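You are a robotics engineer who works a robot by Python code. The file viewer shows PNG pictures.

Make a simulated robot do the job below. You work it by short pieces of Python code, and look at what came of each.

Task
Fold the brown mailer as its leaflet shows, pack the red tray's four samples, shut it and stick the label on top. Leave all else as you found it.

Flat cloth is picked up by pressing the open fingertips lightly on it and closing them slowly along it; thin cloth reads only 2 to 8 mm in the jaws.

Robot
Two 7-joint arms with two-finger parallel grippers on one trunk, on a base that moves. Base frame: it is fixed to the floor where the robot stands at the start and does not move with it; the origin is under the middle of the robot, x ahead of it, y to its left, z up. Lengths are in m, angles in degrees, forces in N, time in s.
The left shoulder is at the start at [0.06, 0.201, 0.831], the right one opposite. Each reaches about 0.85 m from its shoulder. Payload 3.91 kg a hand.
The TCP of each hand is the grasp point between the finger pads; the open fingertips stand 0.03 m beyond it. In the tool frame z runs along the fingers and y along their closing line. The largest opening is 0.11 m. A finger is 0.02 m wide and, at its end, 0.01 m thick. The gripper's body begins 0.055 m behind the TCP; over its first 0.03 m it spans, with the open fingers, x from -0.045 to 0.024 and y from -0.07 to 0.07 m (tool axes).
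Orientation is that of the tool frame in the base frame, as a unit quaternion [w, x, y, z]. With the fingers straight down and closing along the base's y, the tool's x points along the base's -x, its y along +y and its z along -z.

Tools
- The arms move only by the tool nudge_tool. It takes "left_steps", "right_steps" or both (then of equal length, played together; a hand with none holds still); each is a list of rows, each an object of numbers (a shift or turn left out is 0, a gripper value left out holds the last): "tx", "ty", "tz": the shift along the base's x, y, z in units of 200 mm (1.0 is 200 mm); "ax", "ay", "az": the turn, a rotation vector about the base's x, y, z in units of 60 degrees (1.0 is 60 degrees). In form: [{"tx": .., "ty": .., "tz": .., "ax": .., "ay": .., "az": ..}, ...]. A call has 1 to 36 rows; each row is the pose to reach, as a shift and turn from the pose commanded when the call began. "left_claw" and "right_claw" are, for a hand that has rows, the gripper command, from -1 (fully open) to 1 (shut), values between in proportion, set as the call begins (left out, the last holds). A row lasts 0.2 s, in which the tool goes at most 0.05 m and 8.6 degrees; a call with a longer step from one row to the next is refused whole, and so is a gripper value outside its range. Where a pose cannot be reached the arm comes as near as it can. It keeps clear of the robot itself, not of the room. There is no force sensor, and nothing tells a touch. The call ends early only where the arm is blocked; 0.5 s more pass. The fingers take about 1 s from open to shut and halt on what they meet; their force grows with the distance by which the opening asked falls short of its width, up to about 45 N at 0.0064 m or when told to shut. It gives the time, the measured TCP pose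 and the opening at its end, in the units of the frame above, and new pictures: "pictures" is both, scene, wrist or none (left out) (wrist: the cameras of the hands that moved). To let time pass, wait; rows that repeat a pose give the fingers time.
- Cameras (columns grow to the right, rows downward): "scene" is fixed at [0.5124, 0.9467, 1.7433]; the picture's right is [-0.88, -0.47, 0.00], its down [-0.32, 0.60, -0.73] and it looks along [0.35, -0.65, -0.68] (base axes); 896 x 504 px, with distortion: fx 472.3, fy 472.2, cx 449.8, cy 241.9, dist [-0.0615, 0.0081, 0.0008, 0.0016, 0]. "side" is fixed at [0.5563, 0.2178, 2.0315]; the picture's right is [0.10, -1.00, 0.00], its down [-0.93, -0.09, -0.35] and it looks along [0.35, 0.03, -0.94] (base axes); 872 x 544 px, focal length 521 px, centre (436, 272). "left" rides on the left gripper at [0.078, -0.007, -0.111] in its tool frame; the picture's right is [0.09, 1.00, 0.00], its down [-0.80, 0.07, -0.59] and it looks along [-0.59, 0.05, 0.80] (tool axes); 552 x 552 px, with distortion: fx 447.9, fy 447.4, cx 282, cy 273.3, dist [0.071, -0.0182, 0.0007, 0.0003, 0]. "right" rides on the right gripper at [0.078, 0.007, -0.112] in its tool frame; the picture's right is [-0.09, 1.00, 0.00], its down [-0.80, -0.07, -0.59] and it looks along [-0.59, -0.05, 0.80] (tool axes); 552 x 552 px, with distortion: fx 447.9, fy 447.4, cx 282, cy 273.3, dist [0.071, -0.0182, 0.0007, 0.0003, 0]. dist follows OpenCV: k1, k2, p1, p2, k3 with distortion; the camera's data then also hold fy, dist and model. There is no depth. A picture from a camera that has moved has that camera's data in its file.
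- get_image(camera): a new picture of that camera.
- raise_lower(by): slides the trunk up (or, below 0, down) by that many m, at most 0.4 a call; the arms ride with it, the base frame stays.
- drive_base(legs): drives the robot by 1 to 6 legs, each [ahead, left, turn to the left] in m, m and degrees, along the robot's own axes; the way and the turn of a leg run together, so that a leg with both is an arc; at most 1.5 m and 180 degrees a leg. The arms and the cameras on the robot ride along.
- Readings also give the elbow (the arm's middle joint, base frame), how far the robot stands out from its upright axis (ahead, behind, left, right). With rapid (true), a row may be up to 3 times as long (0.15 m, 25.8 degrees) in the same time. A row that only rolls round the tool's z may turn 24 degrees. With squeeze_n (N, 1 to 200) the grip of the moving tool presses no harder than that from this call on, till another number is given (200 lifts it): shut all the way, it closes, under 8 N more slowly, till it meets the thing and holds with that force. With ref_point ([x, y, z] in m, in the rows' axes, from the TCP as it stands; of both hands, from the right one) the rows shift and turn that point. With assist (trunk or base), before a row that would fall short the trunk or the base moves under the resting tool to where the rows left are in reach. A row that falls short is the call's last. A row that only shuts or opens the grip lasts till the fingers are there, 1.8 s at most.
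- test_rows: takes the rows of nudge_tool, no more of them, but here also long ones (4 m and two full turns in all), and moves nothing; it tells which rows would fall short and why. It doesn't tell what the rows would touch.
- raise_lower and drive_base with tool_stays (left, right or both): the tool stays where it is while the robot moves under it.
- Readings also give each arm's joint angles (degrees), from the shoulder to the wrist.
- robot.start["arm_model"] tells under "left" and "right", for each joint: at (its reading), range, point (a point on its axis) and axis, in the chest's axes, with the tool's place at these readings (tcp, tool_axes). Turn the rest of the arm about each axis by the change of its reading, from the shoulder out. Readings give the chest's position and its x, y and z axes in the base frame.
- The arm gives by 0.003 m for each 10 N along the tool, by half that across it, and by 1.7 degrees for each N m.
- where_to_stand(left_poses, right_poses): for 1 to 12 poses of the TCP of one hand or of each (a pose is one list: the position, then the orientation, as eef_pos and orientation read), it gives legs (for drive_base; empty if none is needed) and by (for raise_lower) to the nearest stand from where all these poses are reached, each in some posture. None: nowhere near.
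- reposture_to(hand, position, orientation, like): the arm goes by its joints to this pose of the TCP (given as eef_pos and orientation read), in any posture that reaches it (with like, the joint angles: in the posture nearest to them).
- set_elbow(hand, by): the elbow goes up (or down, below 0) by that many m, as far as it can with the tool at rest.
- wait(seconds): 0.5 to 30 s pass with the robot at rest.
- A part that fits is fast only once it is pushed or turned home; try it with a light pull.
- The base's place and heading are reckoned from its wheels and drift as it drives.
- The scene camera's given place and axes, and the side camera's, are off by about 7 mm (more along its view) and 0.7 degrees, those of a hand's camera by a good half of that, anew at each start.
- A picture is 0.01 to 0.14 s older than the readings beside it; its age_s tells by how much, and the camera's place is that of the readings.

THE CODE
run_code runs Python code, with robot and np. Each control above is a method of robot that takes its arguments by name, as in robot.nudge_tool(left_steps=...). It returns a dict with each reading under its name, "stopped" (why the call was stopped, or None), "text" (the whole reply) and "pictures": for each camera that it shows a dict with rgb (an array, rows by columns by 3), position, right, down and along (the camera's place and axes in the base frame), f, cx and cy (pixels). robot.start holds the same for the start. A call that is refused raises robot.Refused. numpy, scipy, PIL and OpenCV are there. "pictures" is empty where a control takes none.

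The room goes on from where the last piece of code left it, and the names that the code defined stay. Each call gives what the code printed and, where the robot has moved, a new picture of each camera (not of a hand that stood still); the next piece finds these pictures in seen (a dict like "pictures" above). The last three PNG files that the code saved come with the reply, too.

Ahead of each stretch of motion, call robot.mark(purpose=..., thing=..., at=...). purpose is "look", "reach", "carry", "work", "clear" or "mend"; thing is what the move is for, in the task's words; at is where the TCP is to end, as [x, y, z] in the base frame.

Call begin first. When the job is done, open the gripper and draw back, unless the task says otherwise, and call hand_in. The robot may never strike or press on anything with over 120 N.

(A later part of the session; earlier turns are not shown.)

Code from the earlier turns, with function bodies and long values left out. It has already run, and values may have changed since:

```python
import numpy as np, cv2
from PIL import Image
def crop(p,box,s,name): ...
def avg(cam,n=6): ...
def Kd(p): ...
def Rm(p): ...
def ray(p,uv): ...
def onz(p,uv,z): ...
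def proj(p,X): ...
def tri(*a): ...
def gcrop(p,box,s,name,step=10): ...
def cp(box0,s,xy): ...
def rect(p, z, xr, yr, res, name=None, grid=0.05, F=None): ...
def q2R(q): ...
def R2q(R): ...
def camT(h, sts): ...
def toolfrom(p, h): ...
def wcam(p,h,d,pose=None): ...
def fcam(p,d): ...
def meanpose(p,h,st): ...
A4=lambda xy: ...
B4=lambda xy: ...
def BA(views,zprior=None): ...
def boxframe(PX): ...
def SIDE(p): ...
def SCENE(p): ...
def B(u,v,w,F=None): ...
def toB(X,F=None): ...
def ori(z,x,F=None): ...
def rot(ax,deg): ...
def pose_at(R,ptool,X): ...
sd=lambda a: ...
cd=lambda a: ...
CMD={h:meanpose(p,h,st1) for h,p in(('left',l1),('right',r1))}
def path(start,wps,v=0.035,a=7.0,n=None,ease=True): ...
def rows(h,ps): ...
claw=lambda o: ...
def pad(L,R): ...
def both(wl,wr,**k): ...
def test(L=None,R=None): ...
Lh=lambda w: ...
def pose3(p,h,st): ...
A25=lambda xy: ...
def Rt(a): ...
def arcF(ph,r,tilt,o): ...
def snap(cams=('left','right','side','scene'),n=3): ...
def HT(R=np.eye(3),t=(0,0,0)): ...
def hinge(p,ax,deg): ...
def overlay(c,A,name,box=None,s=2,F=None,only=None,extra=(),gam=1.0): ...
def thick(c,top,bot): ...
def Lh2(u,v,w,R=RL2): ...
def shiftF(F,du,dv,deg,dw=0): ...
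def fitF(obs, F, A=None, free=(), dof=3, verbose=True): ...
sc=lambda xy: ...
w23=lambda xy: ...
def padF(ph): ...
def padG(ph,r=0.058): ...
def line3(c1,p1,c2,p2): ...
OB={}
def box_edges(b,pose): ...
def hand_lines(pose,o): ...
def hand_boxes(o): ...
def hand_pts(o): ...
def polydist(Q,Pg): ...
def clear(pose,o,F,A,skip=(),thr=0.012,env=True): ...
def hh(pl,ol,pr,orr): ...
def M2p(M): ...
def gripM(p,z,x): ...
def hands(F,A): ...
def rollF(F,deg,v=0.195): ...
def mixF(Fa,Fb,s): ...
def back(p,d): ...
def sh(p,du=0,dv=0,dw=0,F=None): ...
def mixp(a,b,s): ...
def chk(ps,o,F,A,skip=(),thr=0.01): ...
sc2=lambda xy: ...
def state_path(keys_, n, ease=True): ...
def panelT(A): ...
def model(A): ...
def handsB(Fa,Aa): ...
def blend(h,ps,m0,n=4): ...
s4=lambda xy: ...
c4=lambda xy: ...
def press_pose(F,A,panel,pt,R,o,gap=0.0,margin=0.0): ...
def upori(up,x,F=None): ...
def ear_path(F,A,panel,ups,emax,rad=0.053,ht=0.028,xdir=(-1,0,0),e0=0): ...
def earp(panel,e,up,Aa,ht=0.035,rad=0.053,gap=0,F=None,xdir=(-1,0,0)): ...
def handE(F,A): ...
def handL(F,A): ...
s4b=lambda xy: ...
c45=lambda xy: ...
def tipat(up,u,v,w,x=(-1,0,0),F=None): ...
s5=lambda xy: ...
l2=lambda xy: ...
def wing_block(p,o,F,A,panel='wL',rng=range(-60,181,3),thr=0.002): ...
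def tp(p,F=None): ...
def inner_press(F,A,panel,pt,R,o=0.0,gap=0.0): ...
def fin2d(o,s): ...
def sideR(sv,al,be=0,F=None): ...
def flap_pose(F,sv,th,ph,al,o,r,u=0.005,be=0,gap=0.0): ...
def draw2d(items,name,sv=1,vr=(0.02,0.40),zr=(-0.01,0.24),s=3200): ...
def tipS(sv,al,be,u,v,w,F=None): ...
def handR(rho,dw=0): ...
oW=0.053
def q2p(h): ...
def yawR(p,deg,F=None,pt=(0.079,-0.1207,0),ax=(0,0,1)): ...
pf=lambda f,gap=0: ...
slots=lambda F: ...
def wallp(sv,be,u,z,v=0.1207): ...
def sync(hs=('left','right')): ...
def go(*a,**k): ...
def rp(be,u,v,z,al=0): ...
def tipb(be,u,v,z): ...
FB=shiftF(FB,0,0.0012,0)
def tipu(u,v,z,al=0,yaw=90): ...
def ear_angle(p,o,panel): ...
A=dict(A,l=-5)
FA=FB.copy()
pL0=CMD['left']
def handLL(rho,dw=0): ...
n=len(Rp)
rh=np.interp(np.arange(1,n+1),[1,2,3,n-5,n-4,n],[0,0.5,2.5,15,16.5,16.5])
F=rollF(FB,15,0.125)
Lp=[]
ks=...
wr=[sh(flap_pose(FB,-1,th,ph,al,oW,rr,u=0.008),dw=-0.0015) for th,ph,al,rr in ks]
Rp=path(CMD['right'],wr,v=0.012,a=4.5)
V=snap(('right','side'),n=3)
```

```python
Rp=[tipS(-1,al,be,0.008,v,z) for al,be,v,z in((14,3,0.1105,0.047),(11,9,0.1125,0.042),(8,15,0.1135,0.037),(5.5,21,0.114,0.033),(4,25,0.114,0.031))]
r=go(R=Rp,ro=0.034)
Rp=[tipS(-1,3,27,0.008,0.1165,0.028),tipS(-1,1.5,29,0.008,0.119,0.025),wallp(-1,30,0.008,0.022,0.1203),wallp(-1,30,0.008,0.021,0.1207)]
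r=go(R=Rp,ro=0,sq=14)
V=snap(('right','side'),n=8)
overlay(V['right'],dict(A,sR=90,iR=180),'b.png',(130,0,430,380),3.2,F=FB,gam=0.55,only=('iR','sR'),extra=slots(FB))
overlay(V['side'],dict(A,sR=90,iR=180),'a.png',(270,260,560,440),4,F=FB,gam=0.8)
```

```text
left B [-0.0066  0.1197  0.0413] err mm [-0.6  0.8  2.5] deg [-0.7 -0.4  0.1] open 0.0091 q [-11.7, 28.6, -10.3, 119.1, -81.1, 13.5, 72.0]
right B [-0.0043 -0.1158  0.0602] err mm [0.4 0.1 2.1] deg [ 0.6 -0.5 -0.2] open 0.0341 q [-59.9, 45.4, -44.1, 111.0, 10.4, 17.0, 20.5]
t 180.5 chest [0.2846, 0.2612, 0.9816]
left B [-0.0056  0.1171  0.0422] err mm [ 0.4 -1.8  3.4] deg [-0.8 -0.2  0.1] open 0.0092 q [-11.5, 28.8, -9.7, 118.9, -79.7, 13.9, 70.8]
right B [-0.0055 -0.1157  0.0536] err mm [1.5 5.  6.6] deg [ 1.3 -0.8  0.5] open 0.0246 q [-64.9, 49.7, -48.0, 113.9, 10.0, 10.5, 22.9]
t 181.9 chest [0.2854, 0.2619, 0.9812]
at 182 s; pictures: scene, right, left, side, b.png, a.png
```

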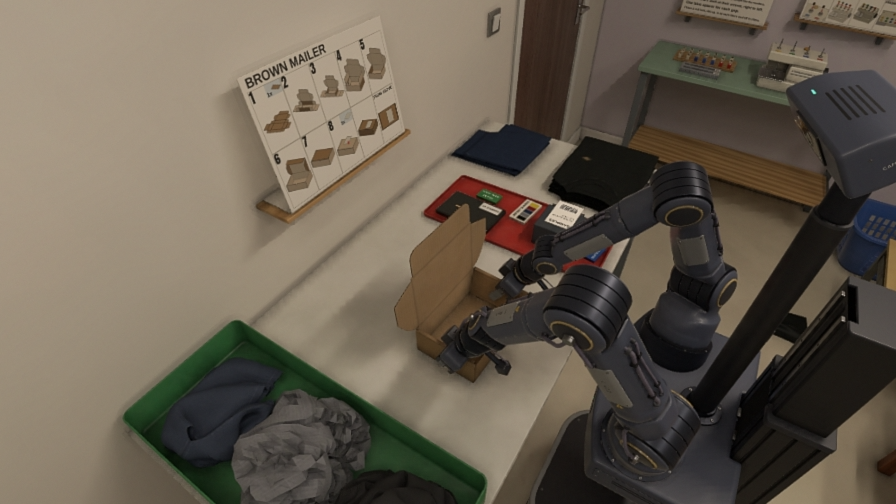

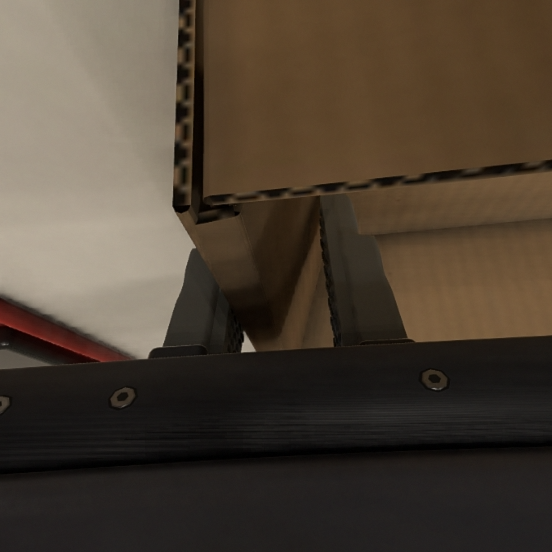

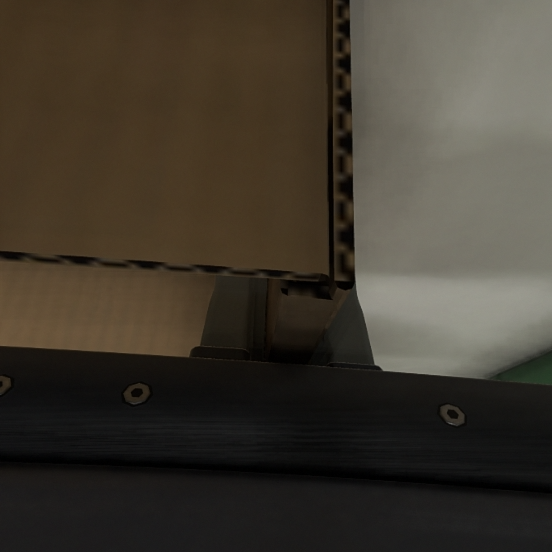

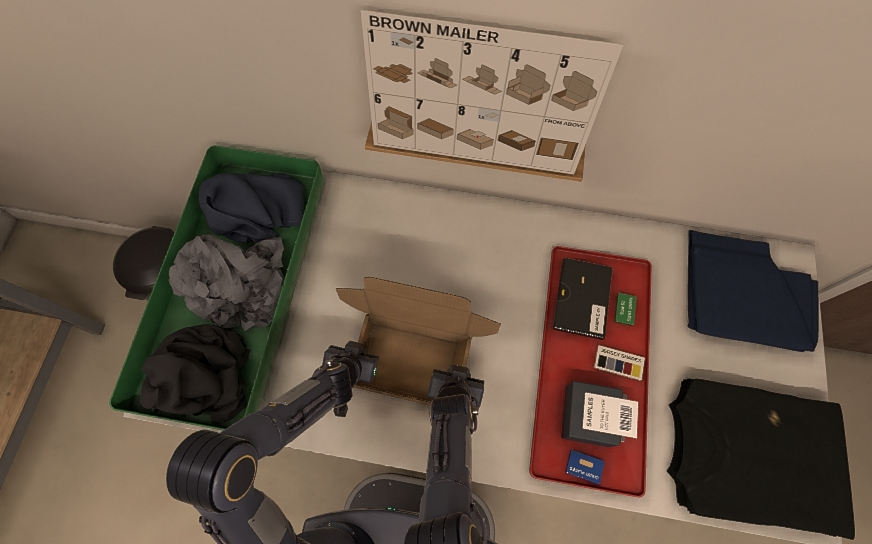

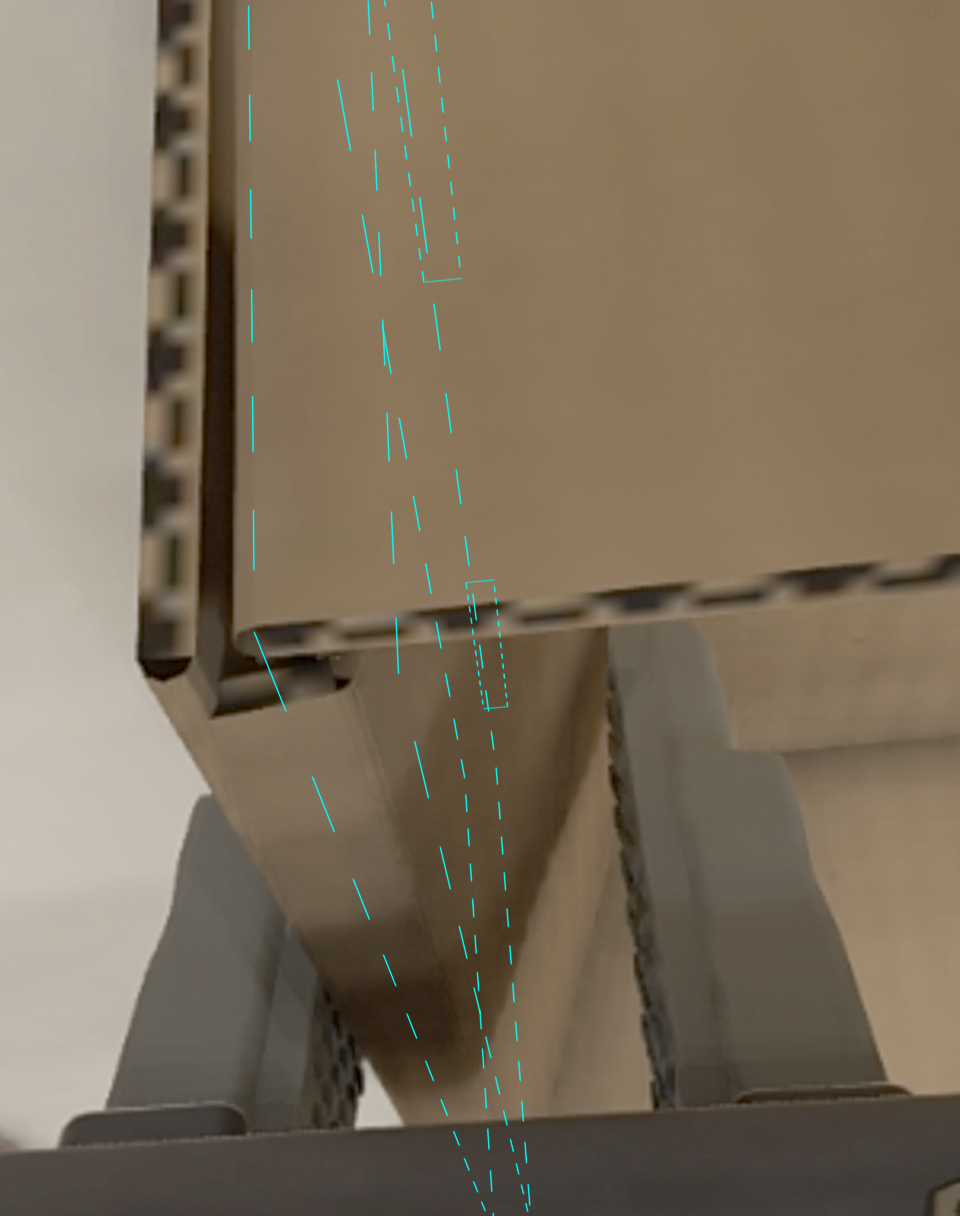

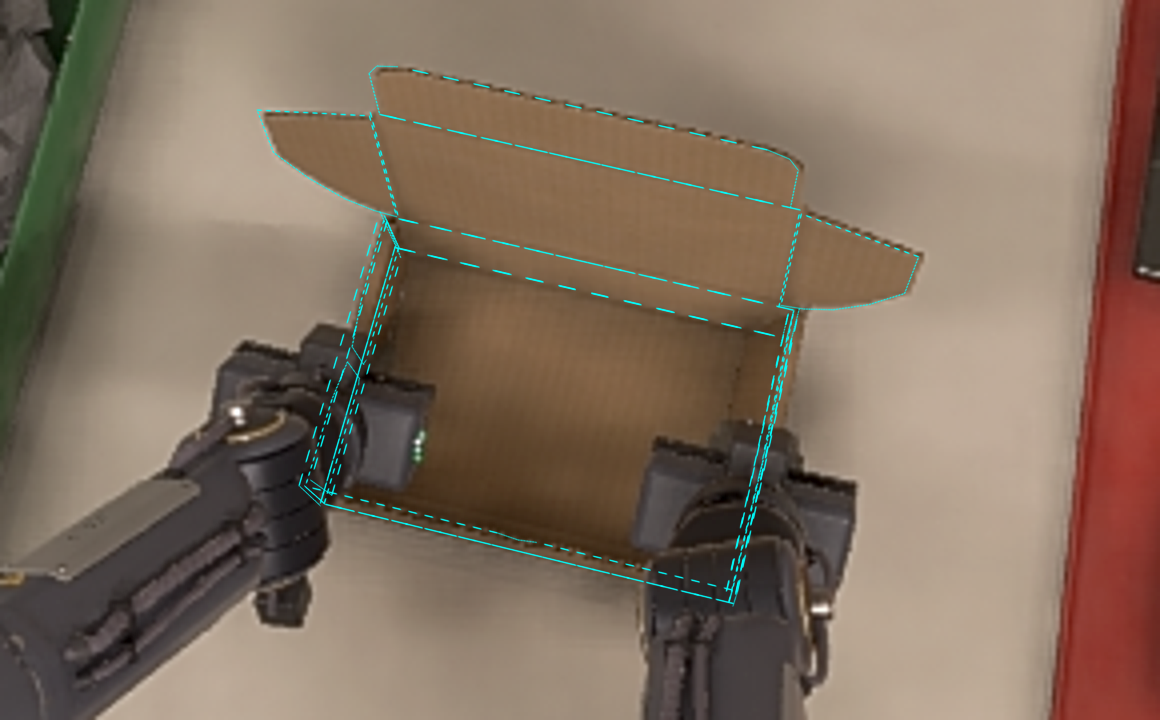

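```python
Vprev=V['right']
r=go(R=[wallp(-1,30,0.008,z,0.1212) for z in(0.024,0.027,0.029)],ro=0,sq=40)
V=snap(('right','side'),n=8)
a=overlay(Vprev,None,None,(130,120,430,380),3,F=FB,gam=0.5); b=overlay(V['right'],None,None,(130,120,430,380),3,F=FB,gam=0.5)
Image.fromarray(np.hstack([a,b])).save('c.png')
overlay(V['side'],dict(A,sR=90,iR=180),'a.png',(270,260,560,440),4,F=FB,gam=0.7)
```

```text
left B [-0.0046  0.1195  0.0416] err mm [1.4 0.6 2.8] deg [-0.7 -0.3 -0. ] open 0.0091 q [-11.4, 28.6, -10.0, 119.0, -80.3, 13.7, 71.0]
right B [-0.0073 -0.1204  0.0568] err mm [-0.3  0.8  1.8] deg [ 0.1 -0.2  0.2] open 0.0085 q [-66.0, 49.7, -49.5, 113.8, 9.6, 12.4, 23.1]
t 183.4 chest [0.2851, 0.2626, 0.9809]
at 183 s; pictures: scene, right, side, c.png, a.png
```

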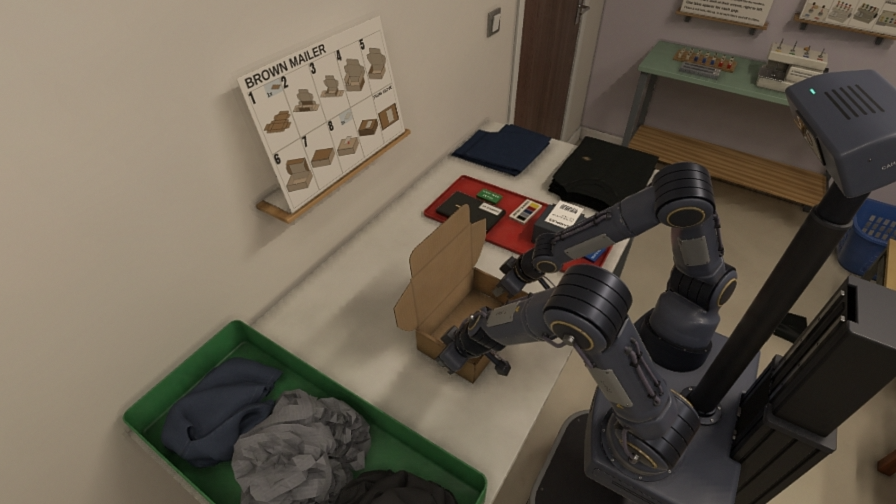

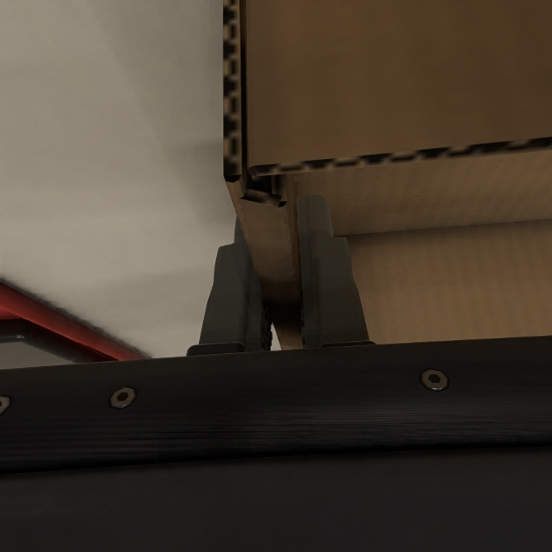

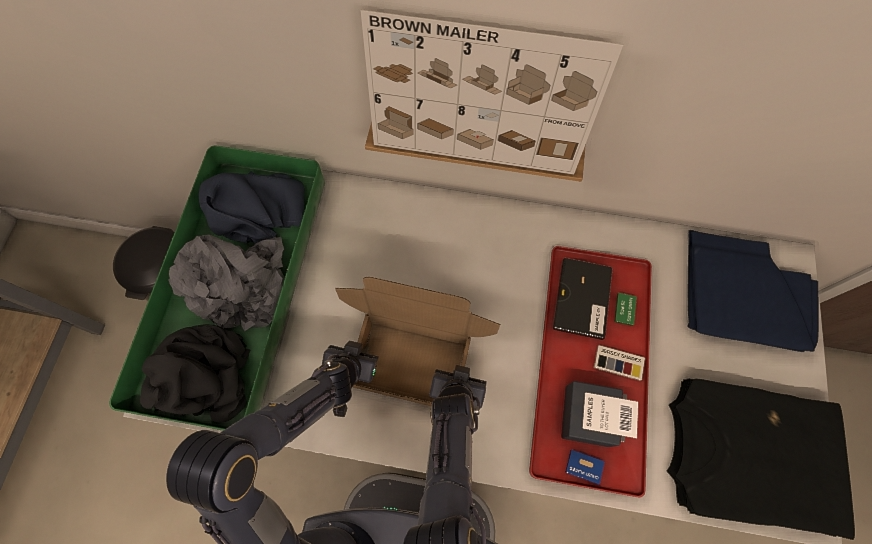

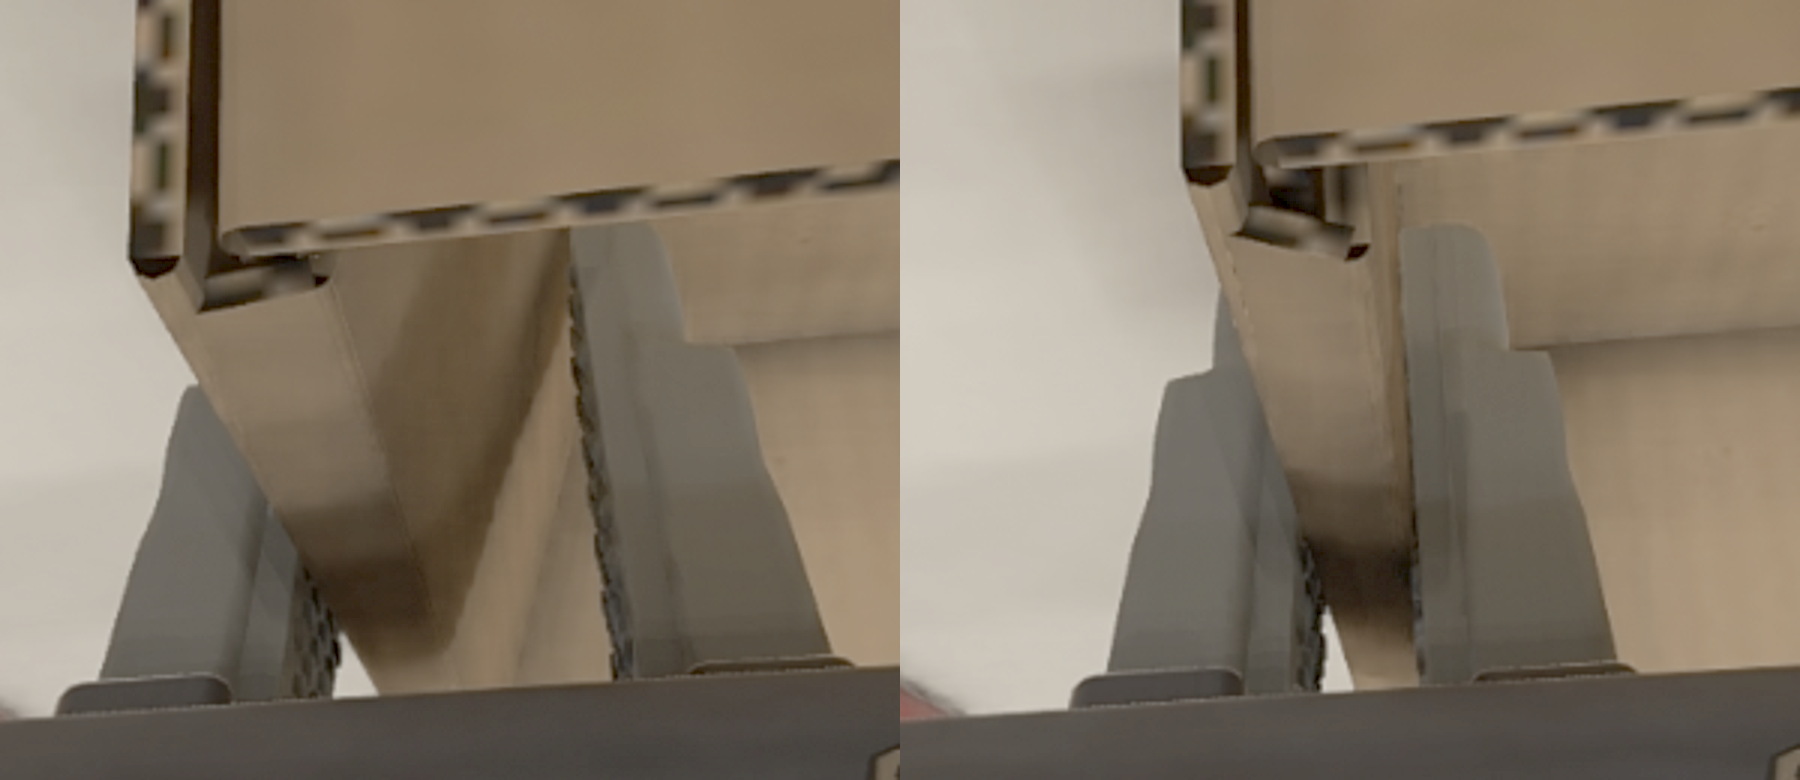

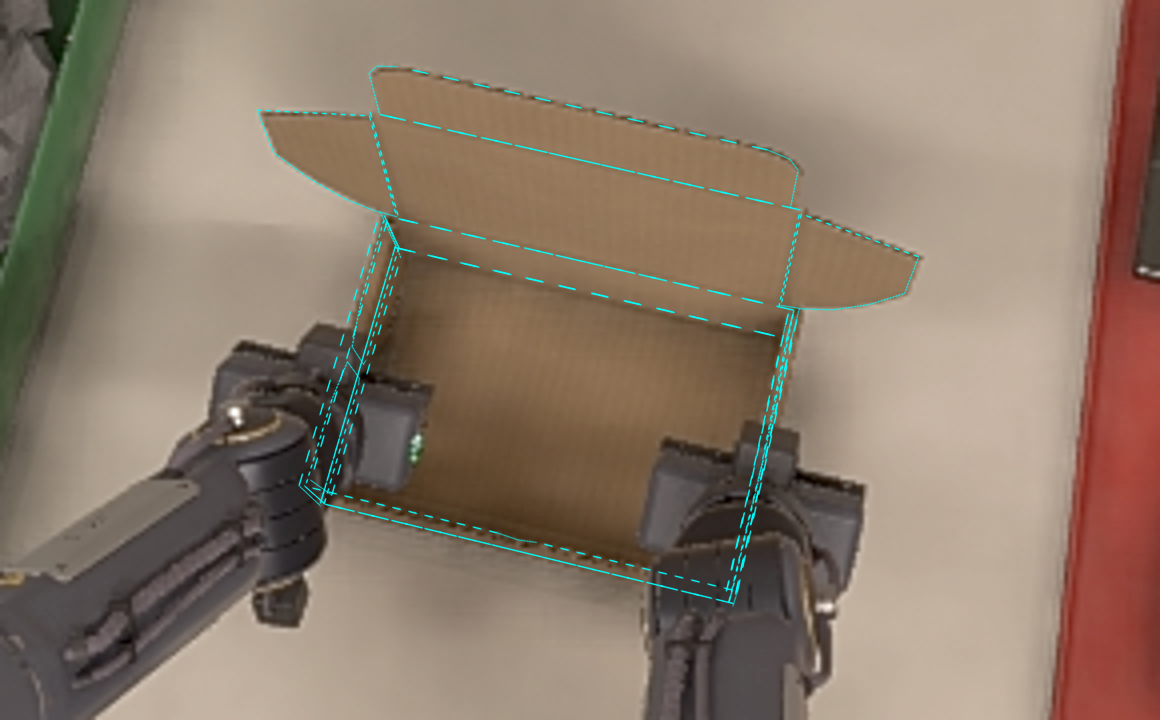

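```python
Vprev=V['right']
Rp=[wallp(-1,30,0.008,z,0.1212) for z in(0.027,0.022,0.016,0.010,0.005,0.001,-0.001)]
robot.mark(purpose='work',thing='right inner wall, its top pressed down so the tabs seat',at=Rp[-1][1].tolist())
r=go(R=Rp,ro=0,sq=9)
V=snap(('right','side'),n=8)
a=overlay(Vprev,None,None,(170,150,370,380),4,F=FB,gam=0.5); b=overlay(V['right'],None,None,(170,150,370,380),4,F=FB,gam=0.5)
Image.fromarray(np.hstack([a,b])).save('c.png')
```

```text
left B [-0.007   0.1195  0.0421] err mm [-1.   0.6  3.3] deg [-0.7 -0.3  0.1] open 0.0091 q [-11.3, 28.9, -9.9, 118.8, -80.1, 13.7, 70.8]
right B [-0.0071 -0.121   0.0373] err mm [-0.1  0.2 12.3] deg [0.2 0.4 0.1] open 0.0096 q [-63.0, 51.6, -46.8, 113.5, 10.2, 10.1, 22.9]
t 184.9 chest [0.2833, 0.2631, 0.9812]
at 185 s; pictures: scene, right, side, c.png
```

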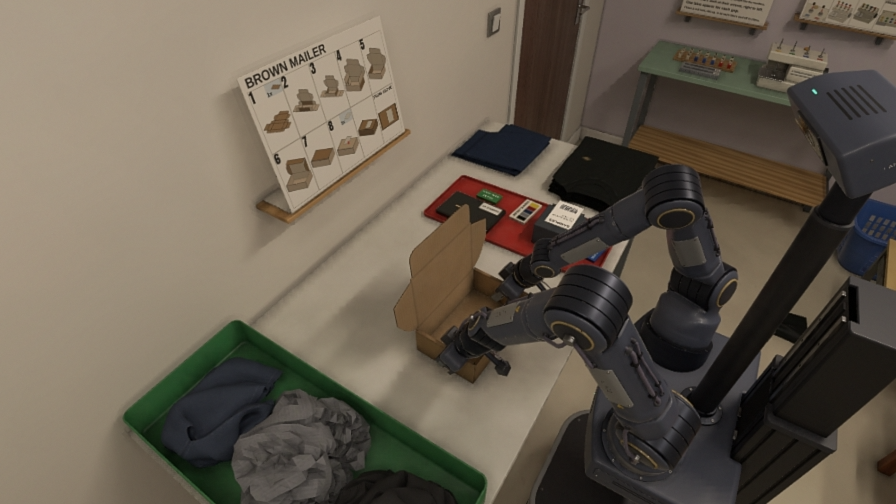

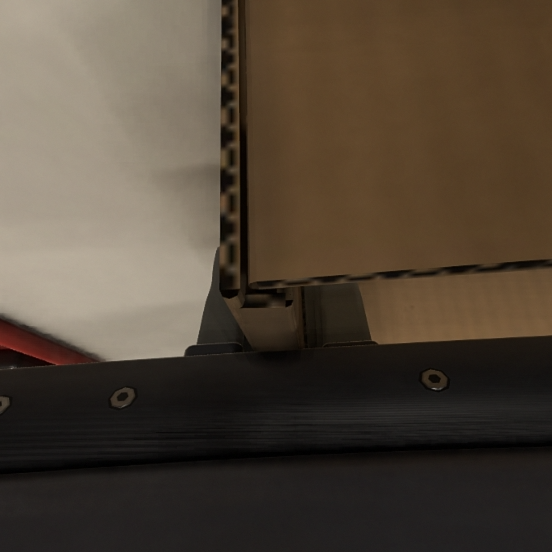

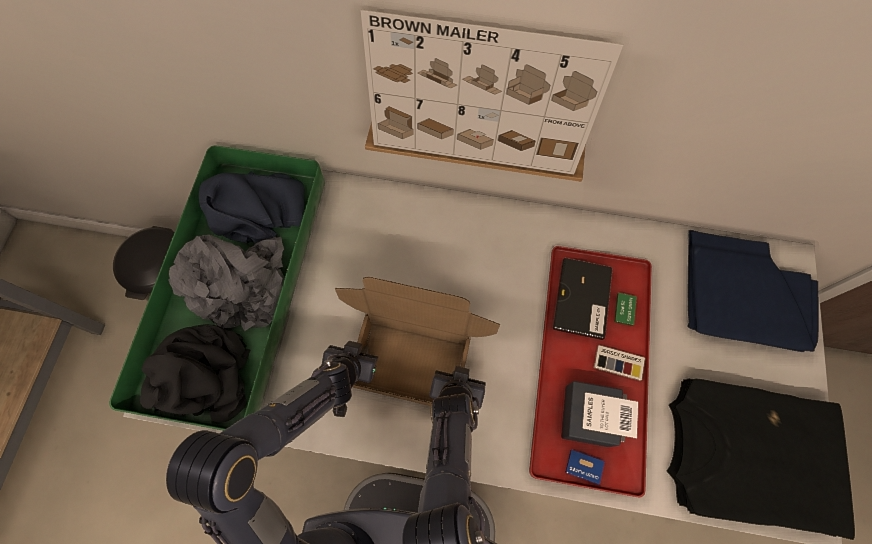

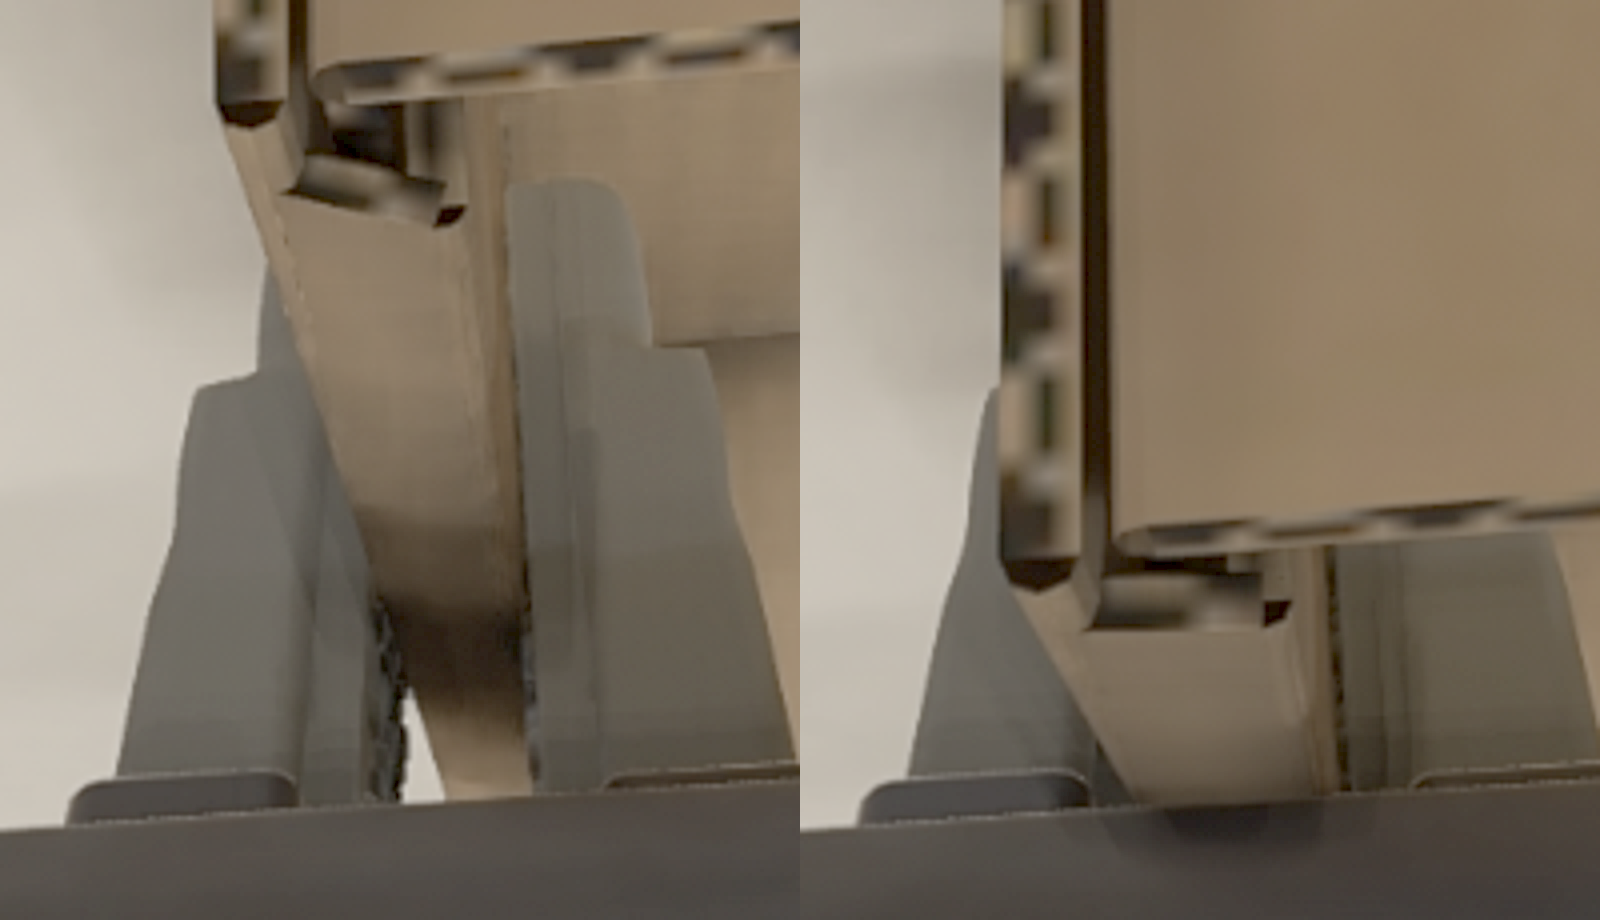

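```python
Vprev=V['right']
Rp=[wallp(-1,be,0.008,z,0.1212) for be,z in((31,0.0005),(32,0.0015),(33,0.0025),(33.5,0.003),(33.5,0.0035),(33,0.011),(32,0.018),(31,0.022))]
robot.mark(purpose='work',thing='right inner wall: check that its tabs hold',at=Rp[-1][1].tolist())
r=go(R=Rp,ro=0.024,sq=30)
V=snap(('right','side','scene'),n=8)
a=overlay(Vprev,None,None,(170,150,370,380),4,F=FB,gam=0.5); b=overlay(V['right'],None,None,(170,150,370,380),4,F=FB,gam=0.5)
Image.fromarray(np.hstack([a,b])).save('c.png')
overlay(V['side'],None,'a.png',(320,260,520,430),6,F=FB,gam=0.7)
```

```text
left B [-0.0061  0.12    0.0403] err mm [-0.1  1.1  1.5] deg [-0.8 -0.3  0.1] open 0.0091 q [-11.3, 28.5, -10.0, 119.1, -80.2, 13.7, 70.9]
right B [-0.0067 -0.121   0.0485] err mm [0.7 0.2 0.8] deg [ 0.4 -0.2  0.1] open 0.0244 q [-65.6, 50.7, -48.9, 114.7, 10.3, 9.6, 23.3]
t 187.3 chest [0.2847, 0.2609, 0.9806]
at 187 s; pictures: scene, right, side, c.png, a.png
```

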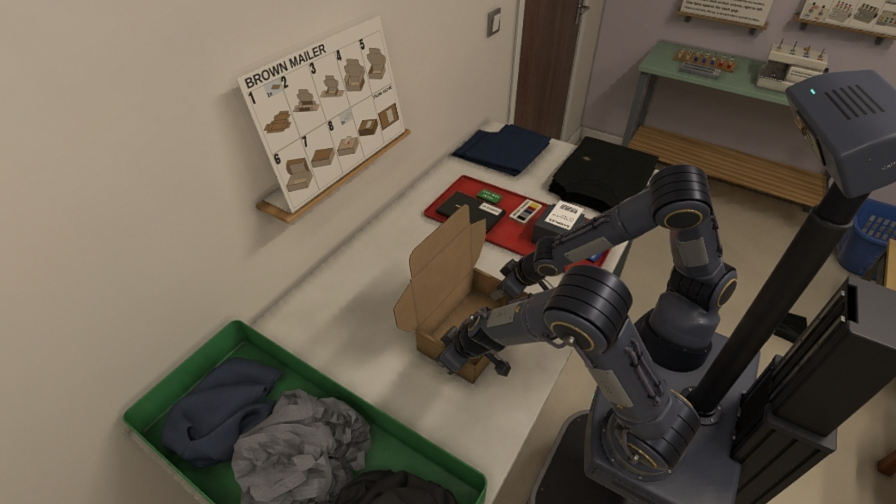

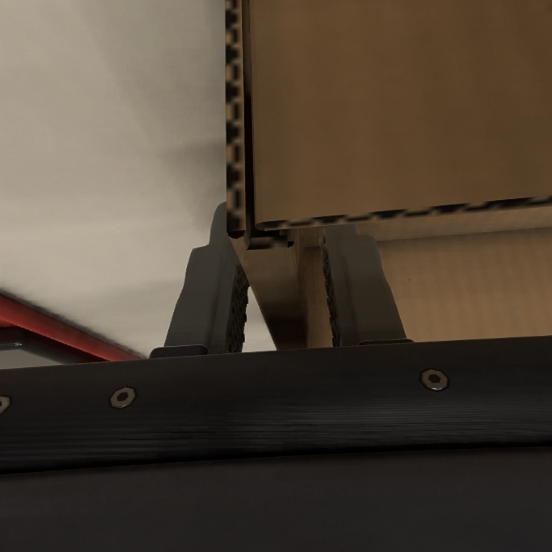

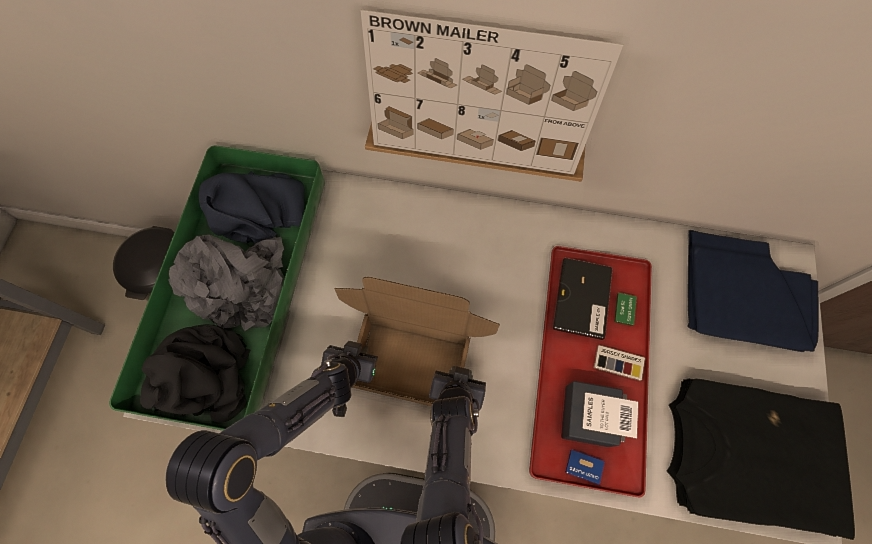

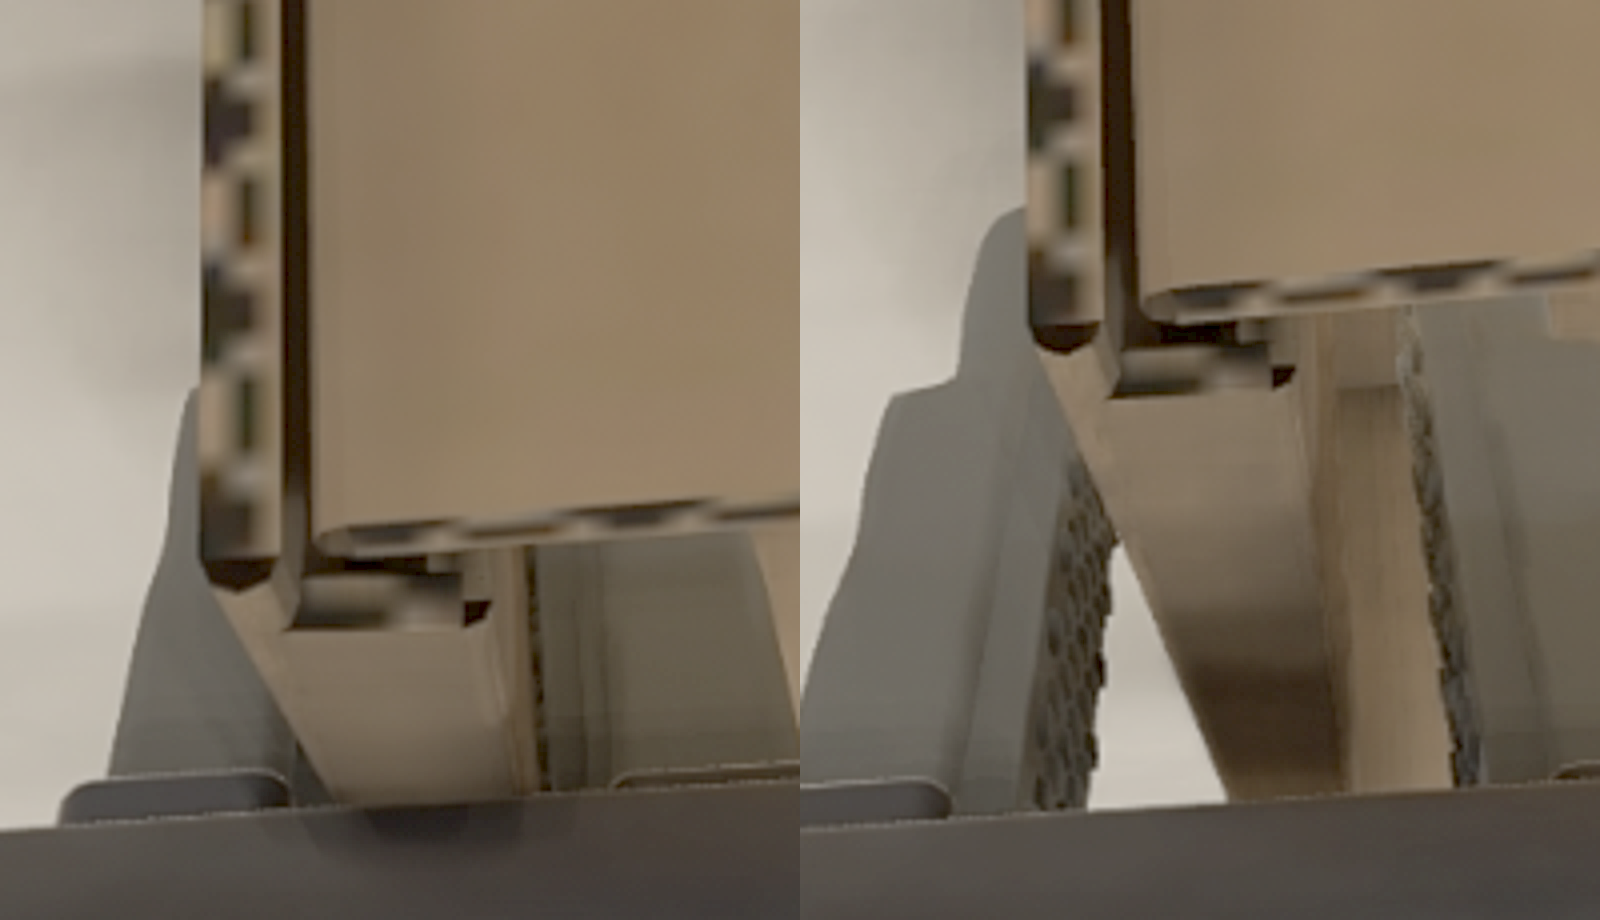

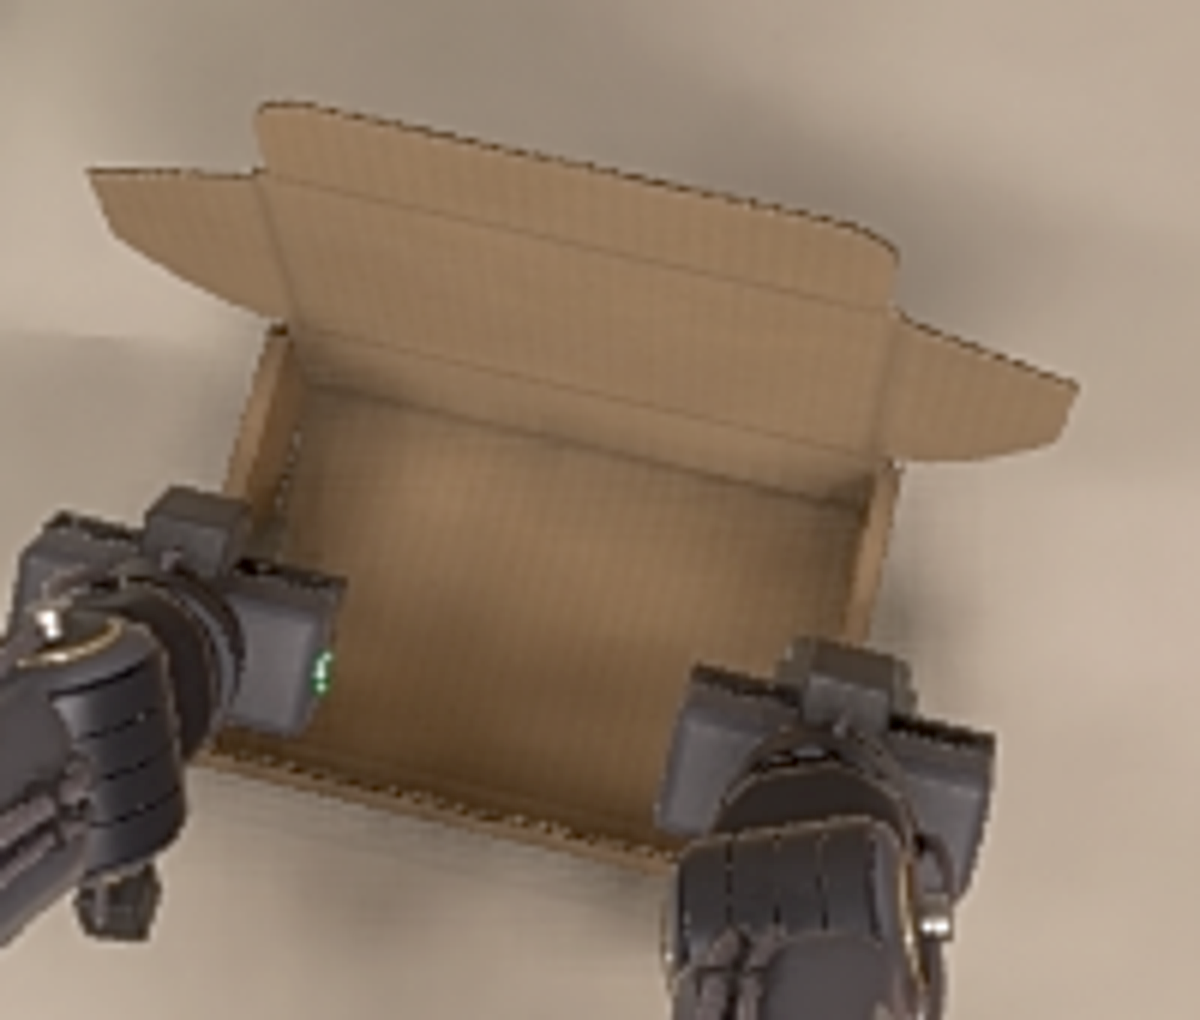

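```python
V=snap(('side','scene'),n=16)
A=dict(A,sR=90,iR=180,efR=90,ebR=90)
a=overlay(V['side'],None,None,(530,235,670,400),7,gam=0.5); Image.fromarray(a).save('a.png')
a=overlay(V['scene'],None,None,(415,165,565,250),10,gam=0.5); Image.fromarray(a).save('b.png')
a=overlay(V['side'],None,None,(365,85,600,180),7,gam=0.9); b=overlay(V['scene'],None,None,(275,85,410,205),7,gam=0.8)
im=np.zeros((a.shape[0]+b.shape[0],a.shape[1],3),np.uint8); im[:a.shape[0]]=a; im[a.shape[0]:,:b.shape[1]]=b; Image.fromarray(im).save('c.png')
for k,v in OB.items(): print(k,np.round(v,4))
```

```text
shirt [[ 1.0824 -0.0548  0.8165]
 [ 1.0707 -0.1768  0.8145]
 [ 0.8886 -0.1557  0.8123]
 [ 0.8991 -0.0332  0.818 ]]
green [[ 1.0071 -0.1928  0.8085]
 [ 1.0041 -0.2393  0.8056]
 [ 0.93   -0.2283  0.8087]
 [ 0.933  -0.1826  0.8109]]
shades [[ 0.871  -0.1426  0.8062]
 [ 0.8524 -0.2521  0.8077]
 [ 0.7962 -0.2412  0.8099]
 [ 0.8156 -0.1322  0.8079]]
blue [[ 0.627  -0.0797  0.8093]
 [ 0.6094 -0.154   0.8089]
 [ 0.5634 -0.1419  0.8125]
 [ 0.5802 -0.0692  0.8107]]
disp [[ 0.7669 -0.0677  0.8734]
 [ 0.76   -0.1778  0.8683]
 [ 0.6428 -0.1647  0.8759]
 [ 0.6527 -0.0596  0.8712]]
label [[ 0.7452 -0.0924  0.8779]
 [ 0.7368 -0.208   0.8745]
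 [ 0.6599 -0.2013  0.877 ]
 [ 0.6682 -0.0872  0.8768]]
tray [[ 1.1139 -0.032   0.8079]
 [ 1.0975 -0.2752  0.8082]
 [ 0.5471 -0.2379  0.8049]
 [ 0.5642  0.0065  0.8042]]
at 187 s; pictures: a.png, b.png, c.png
```

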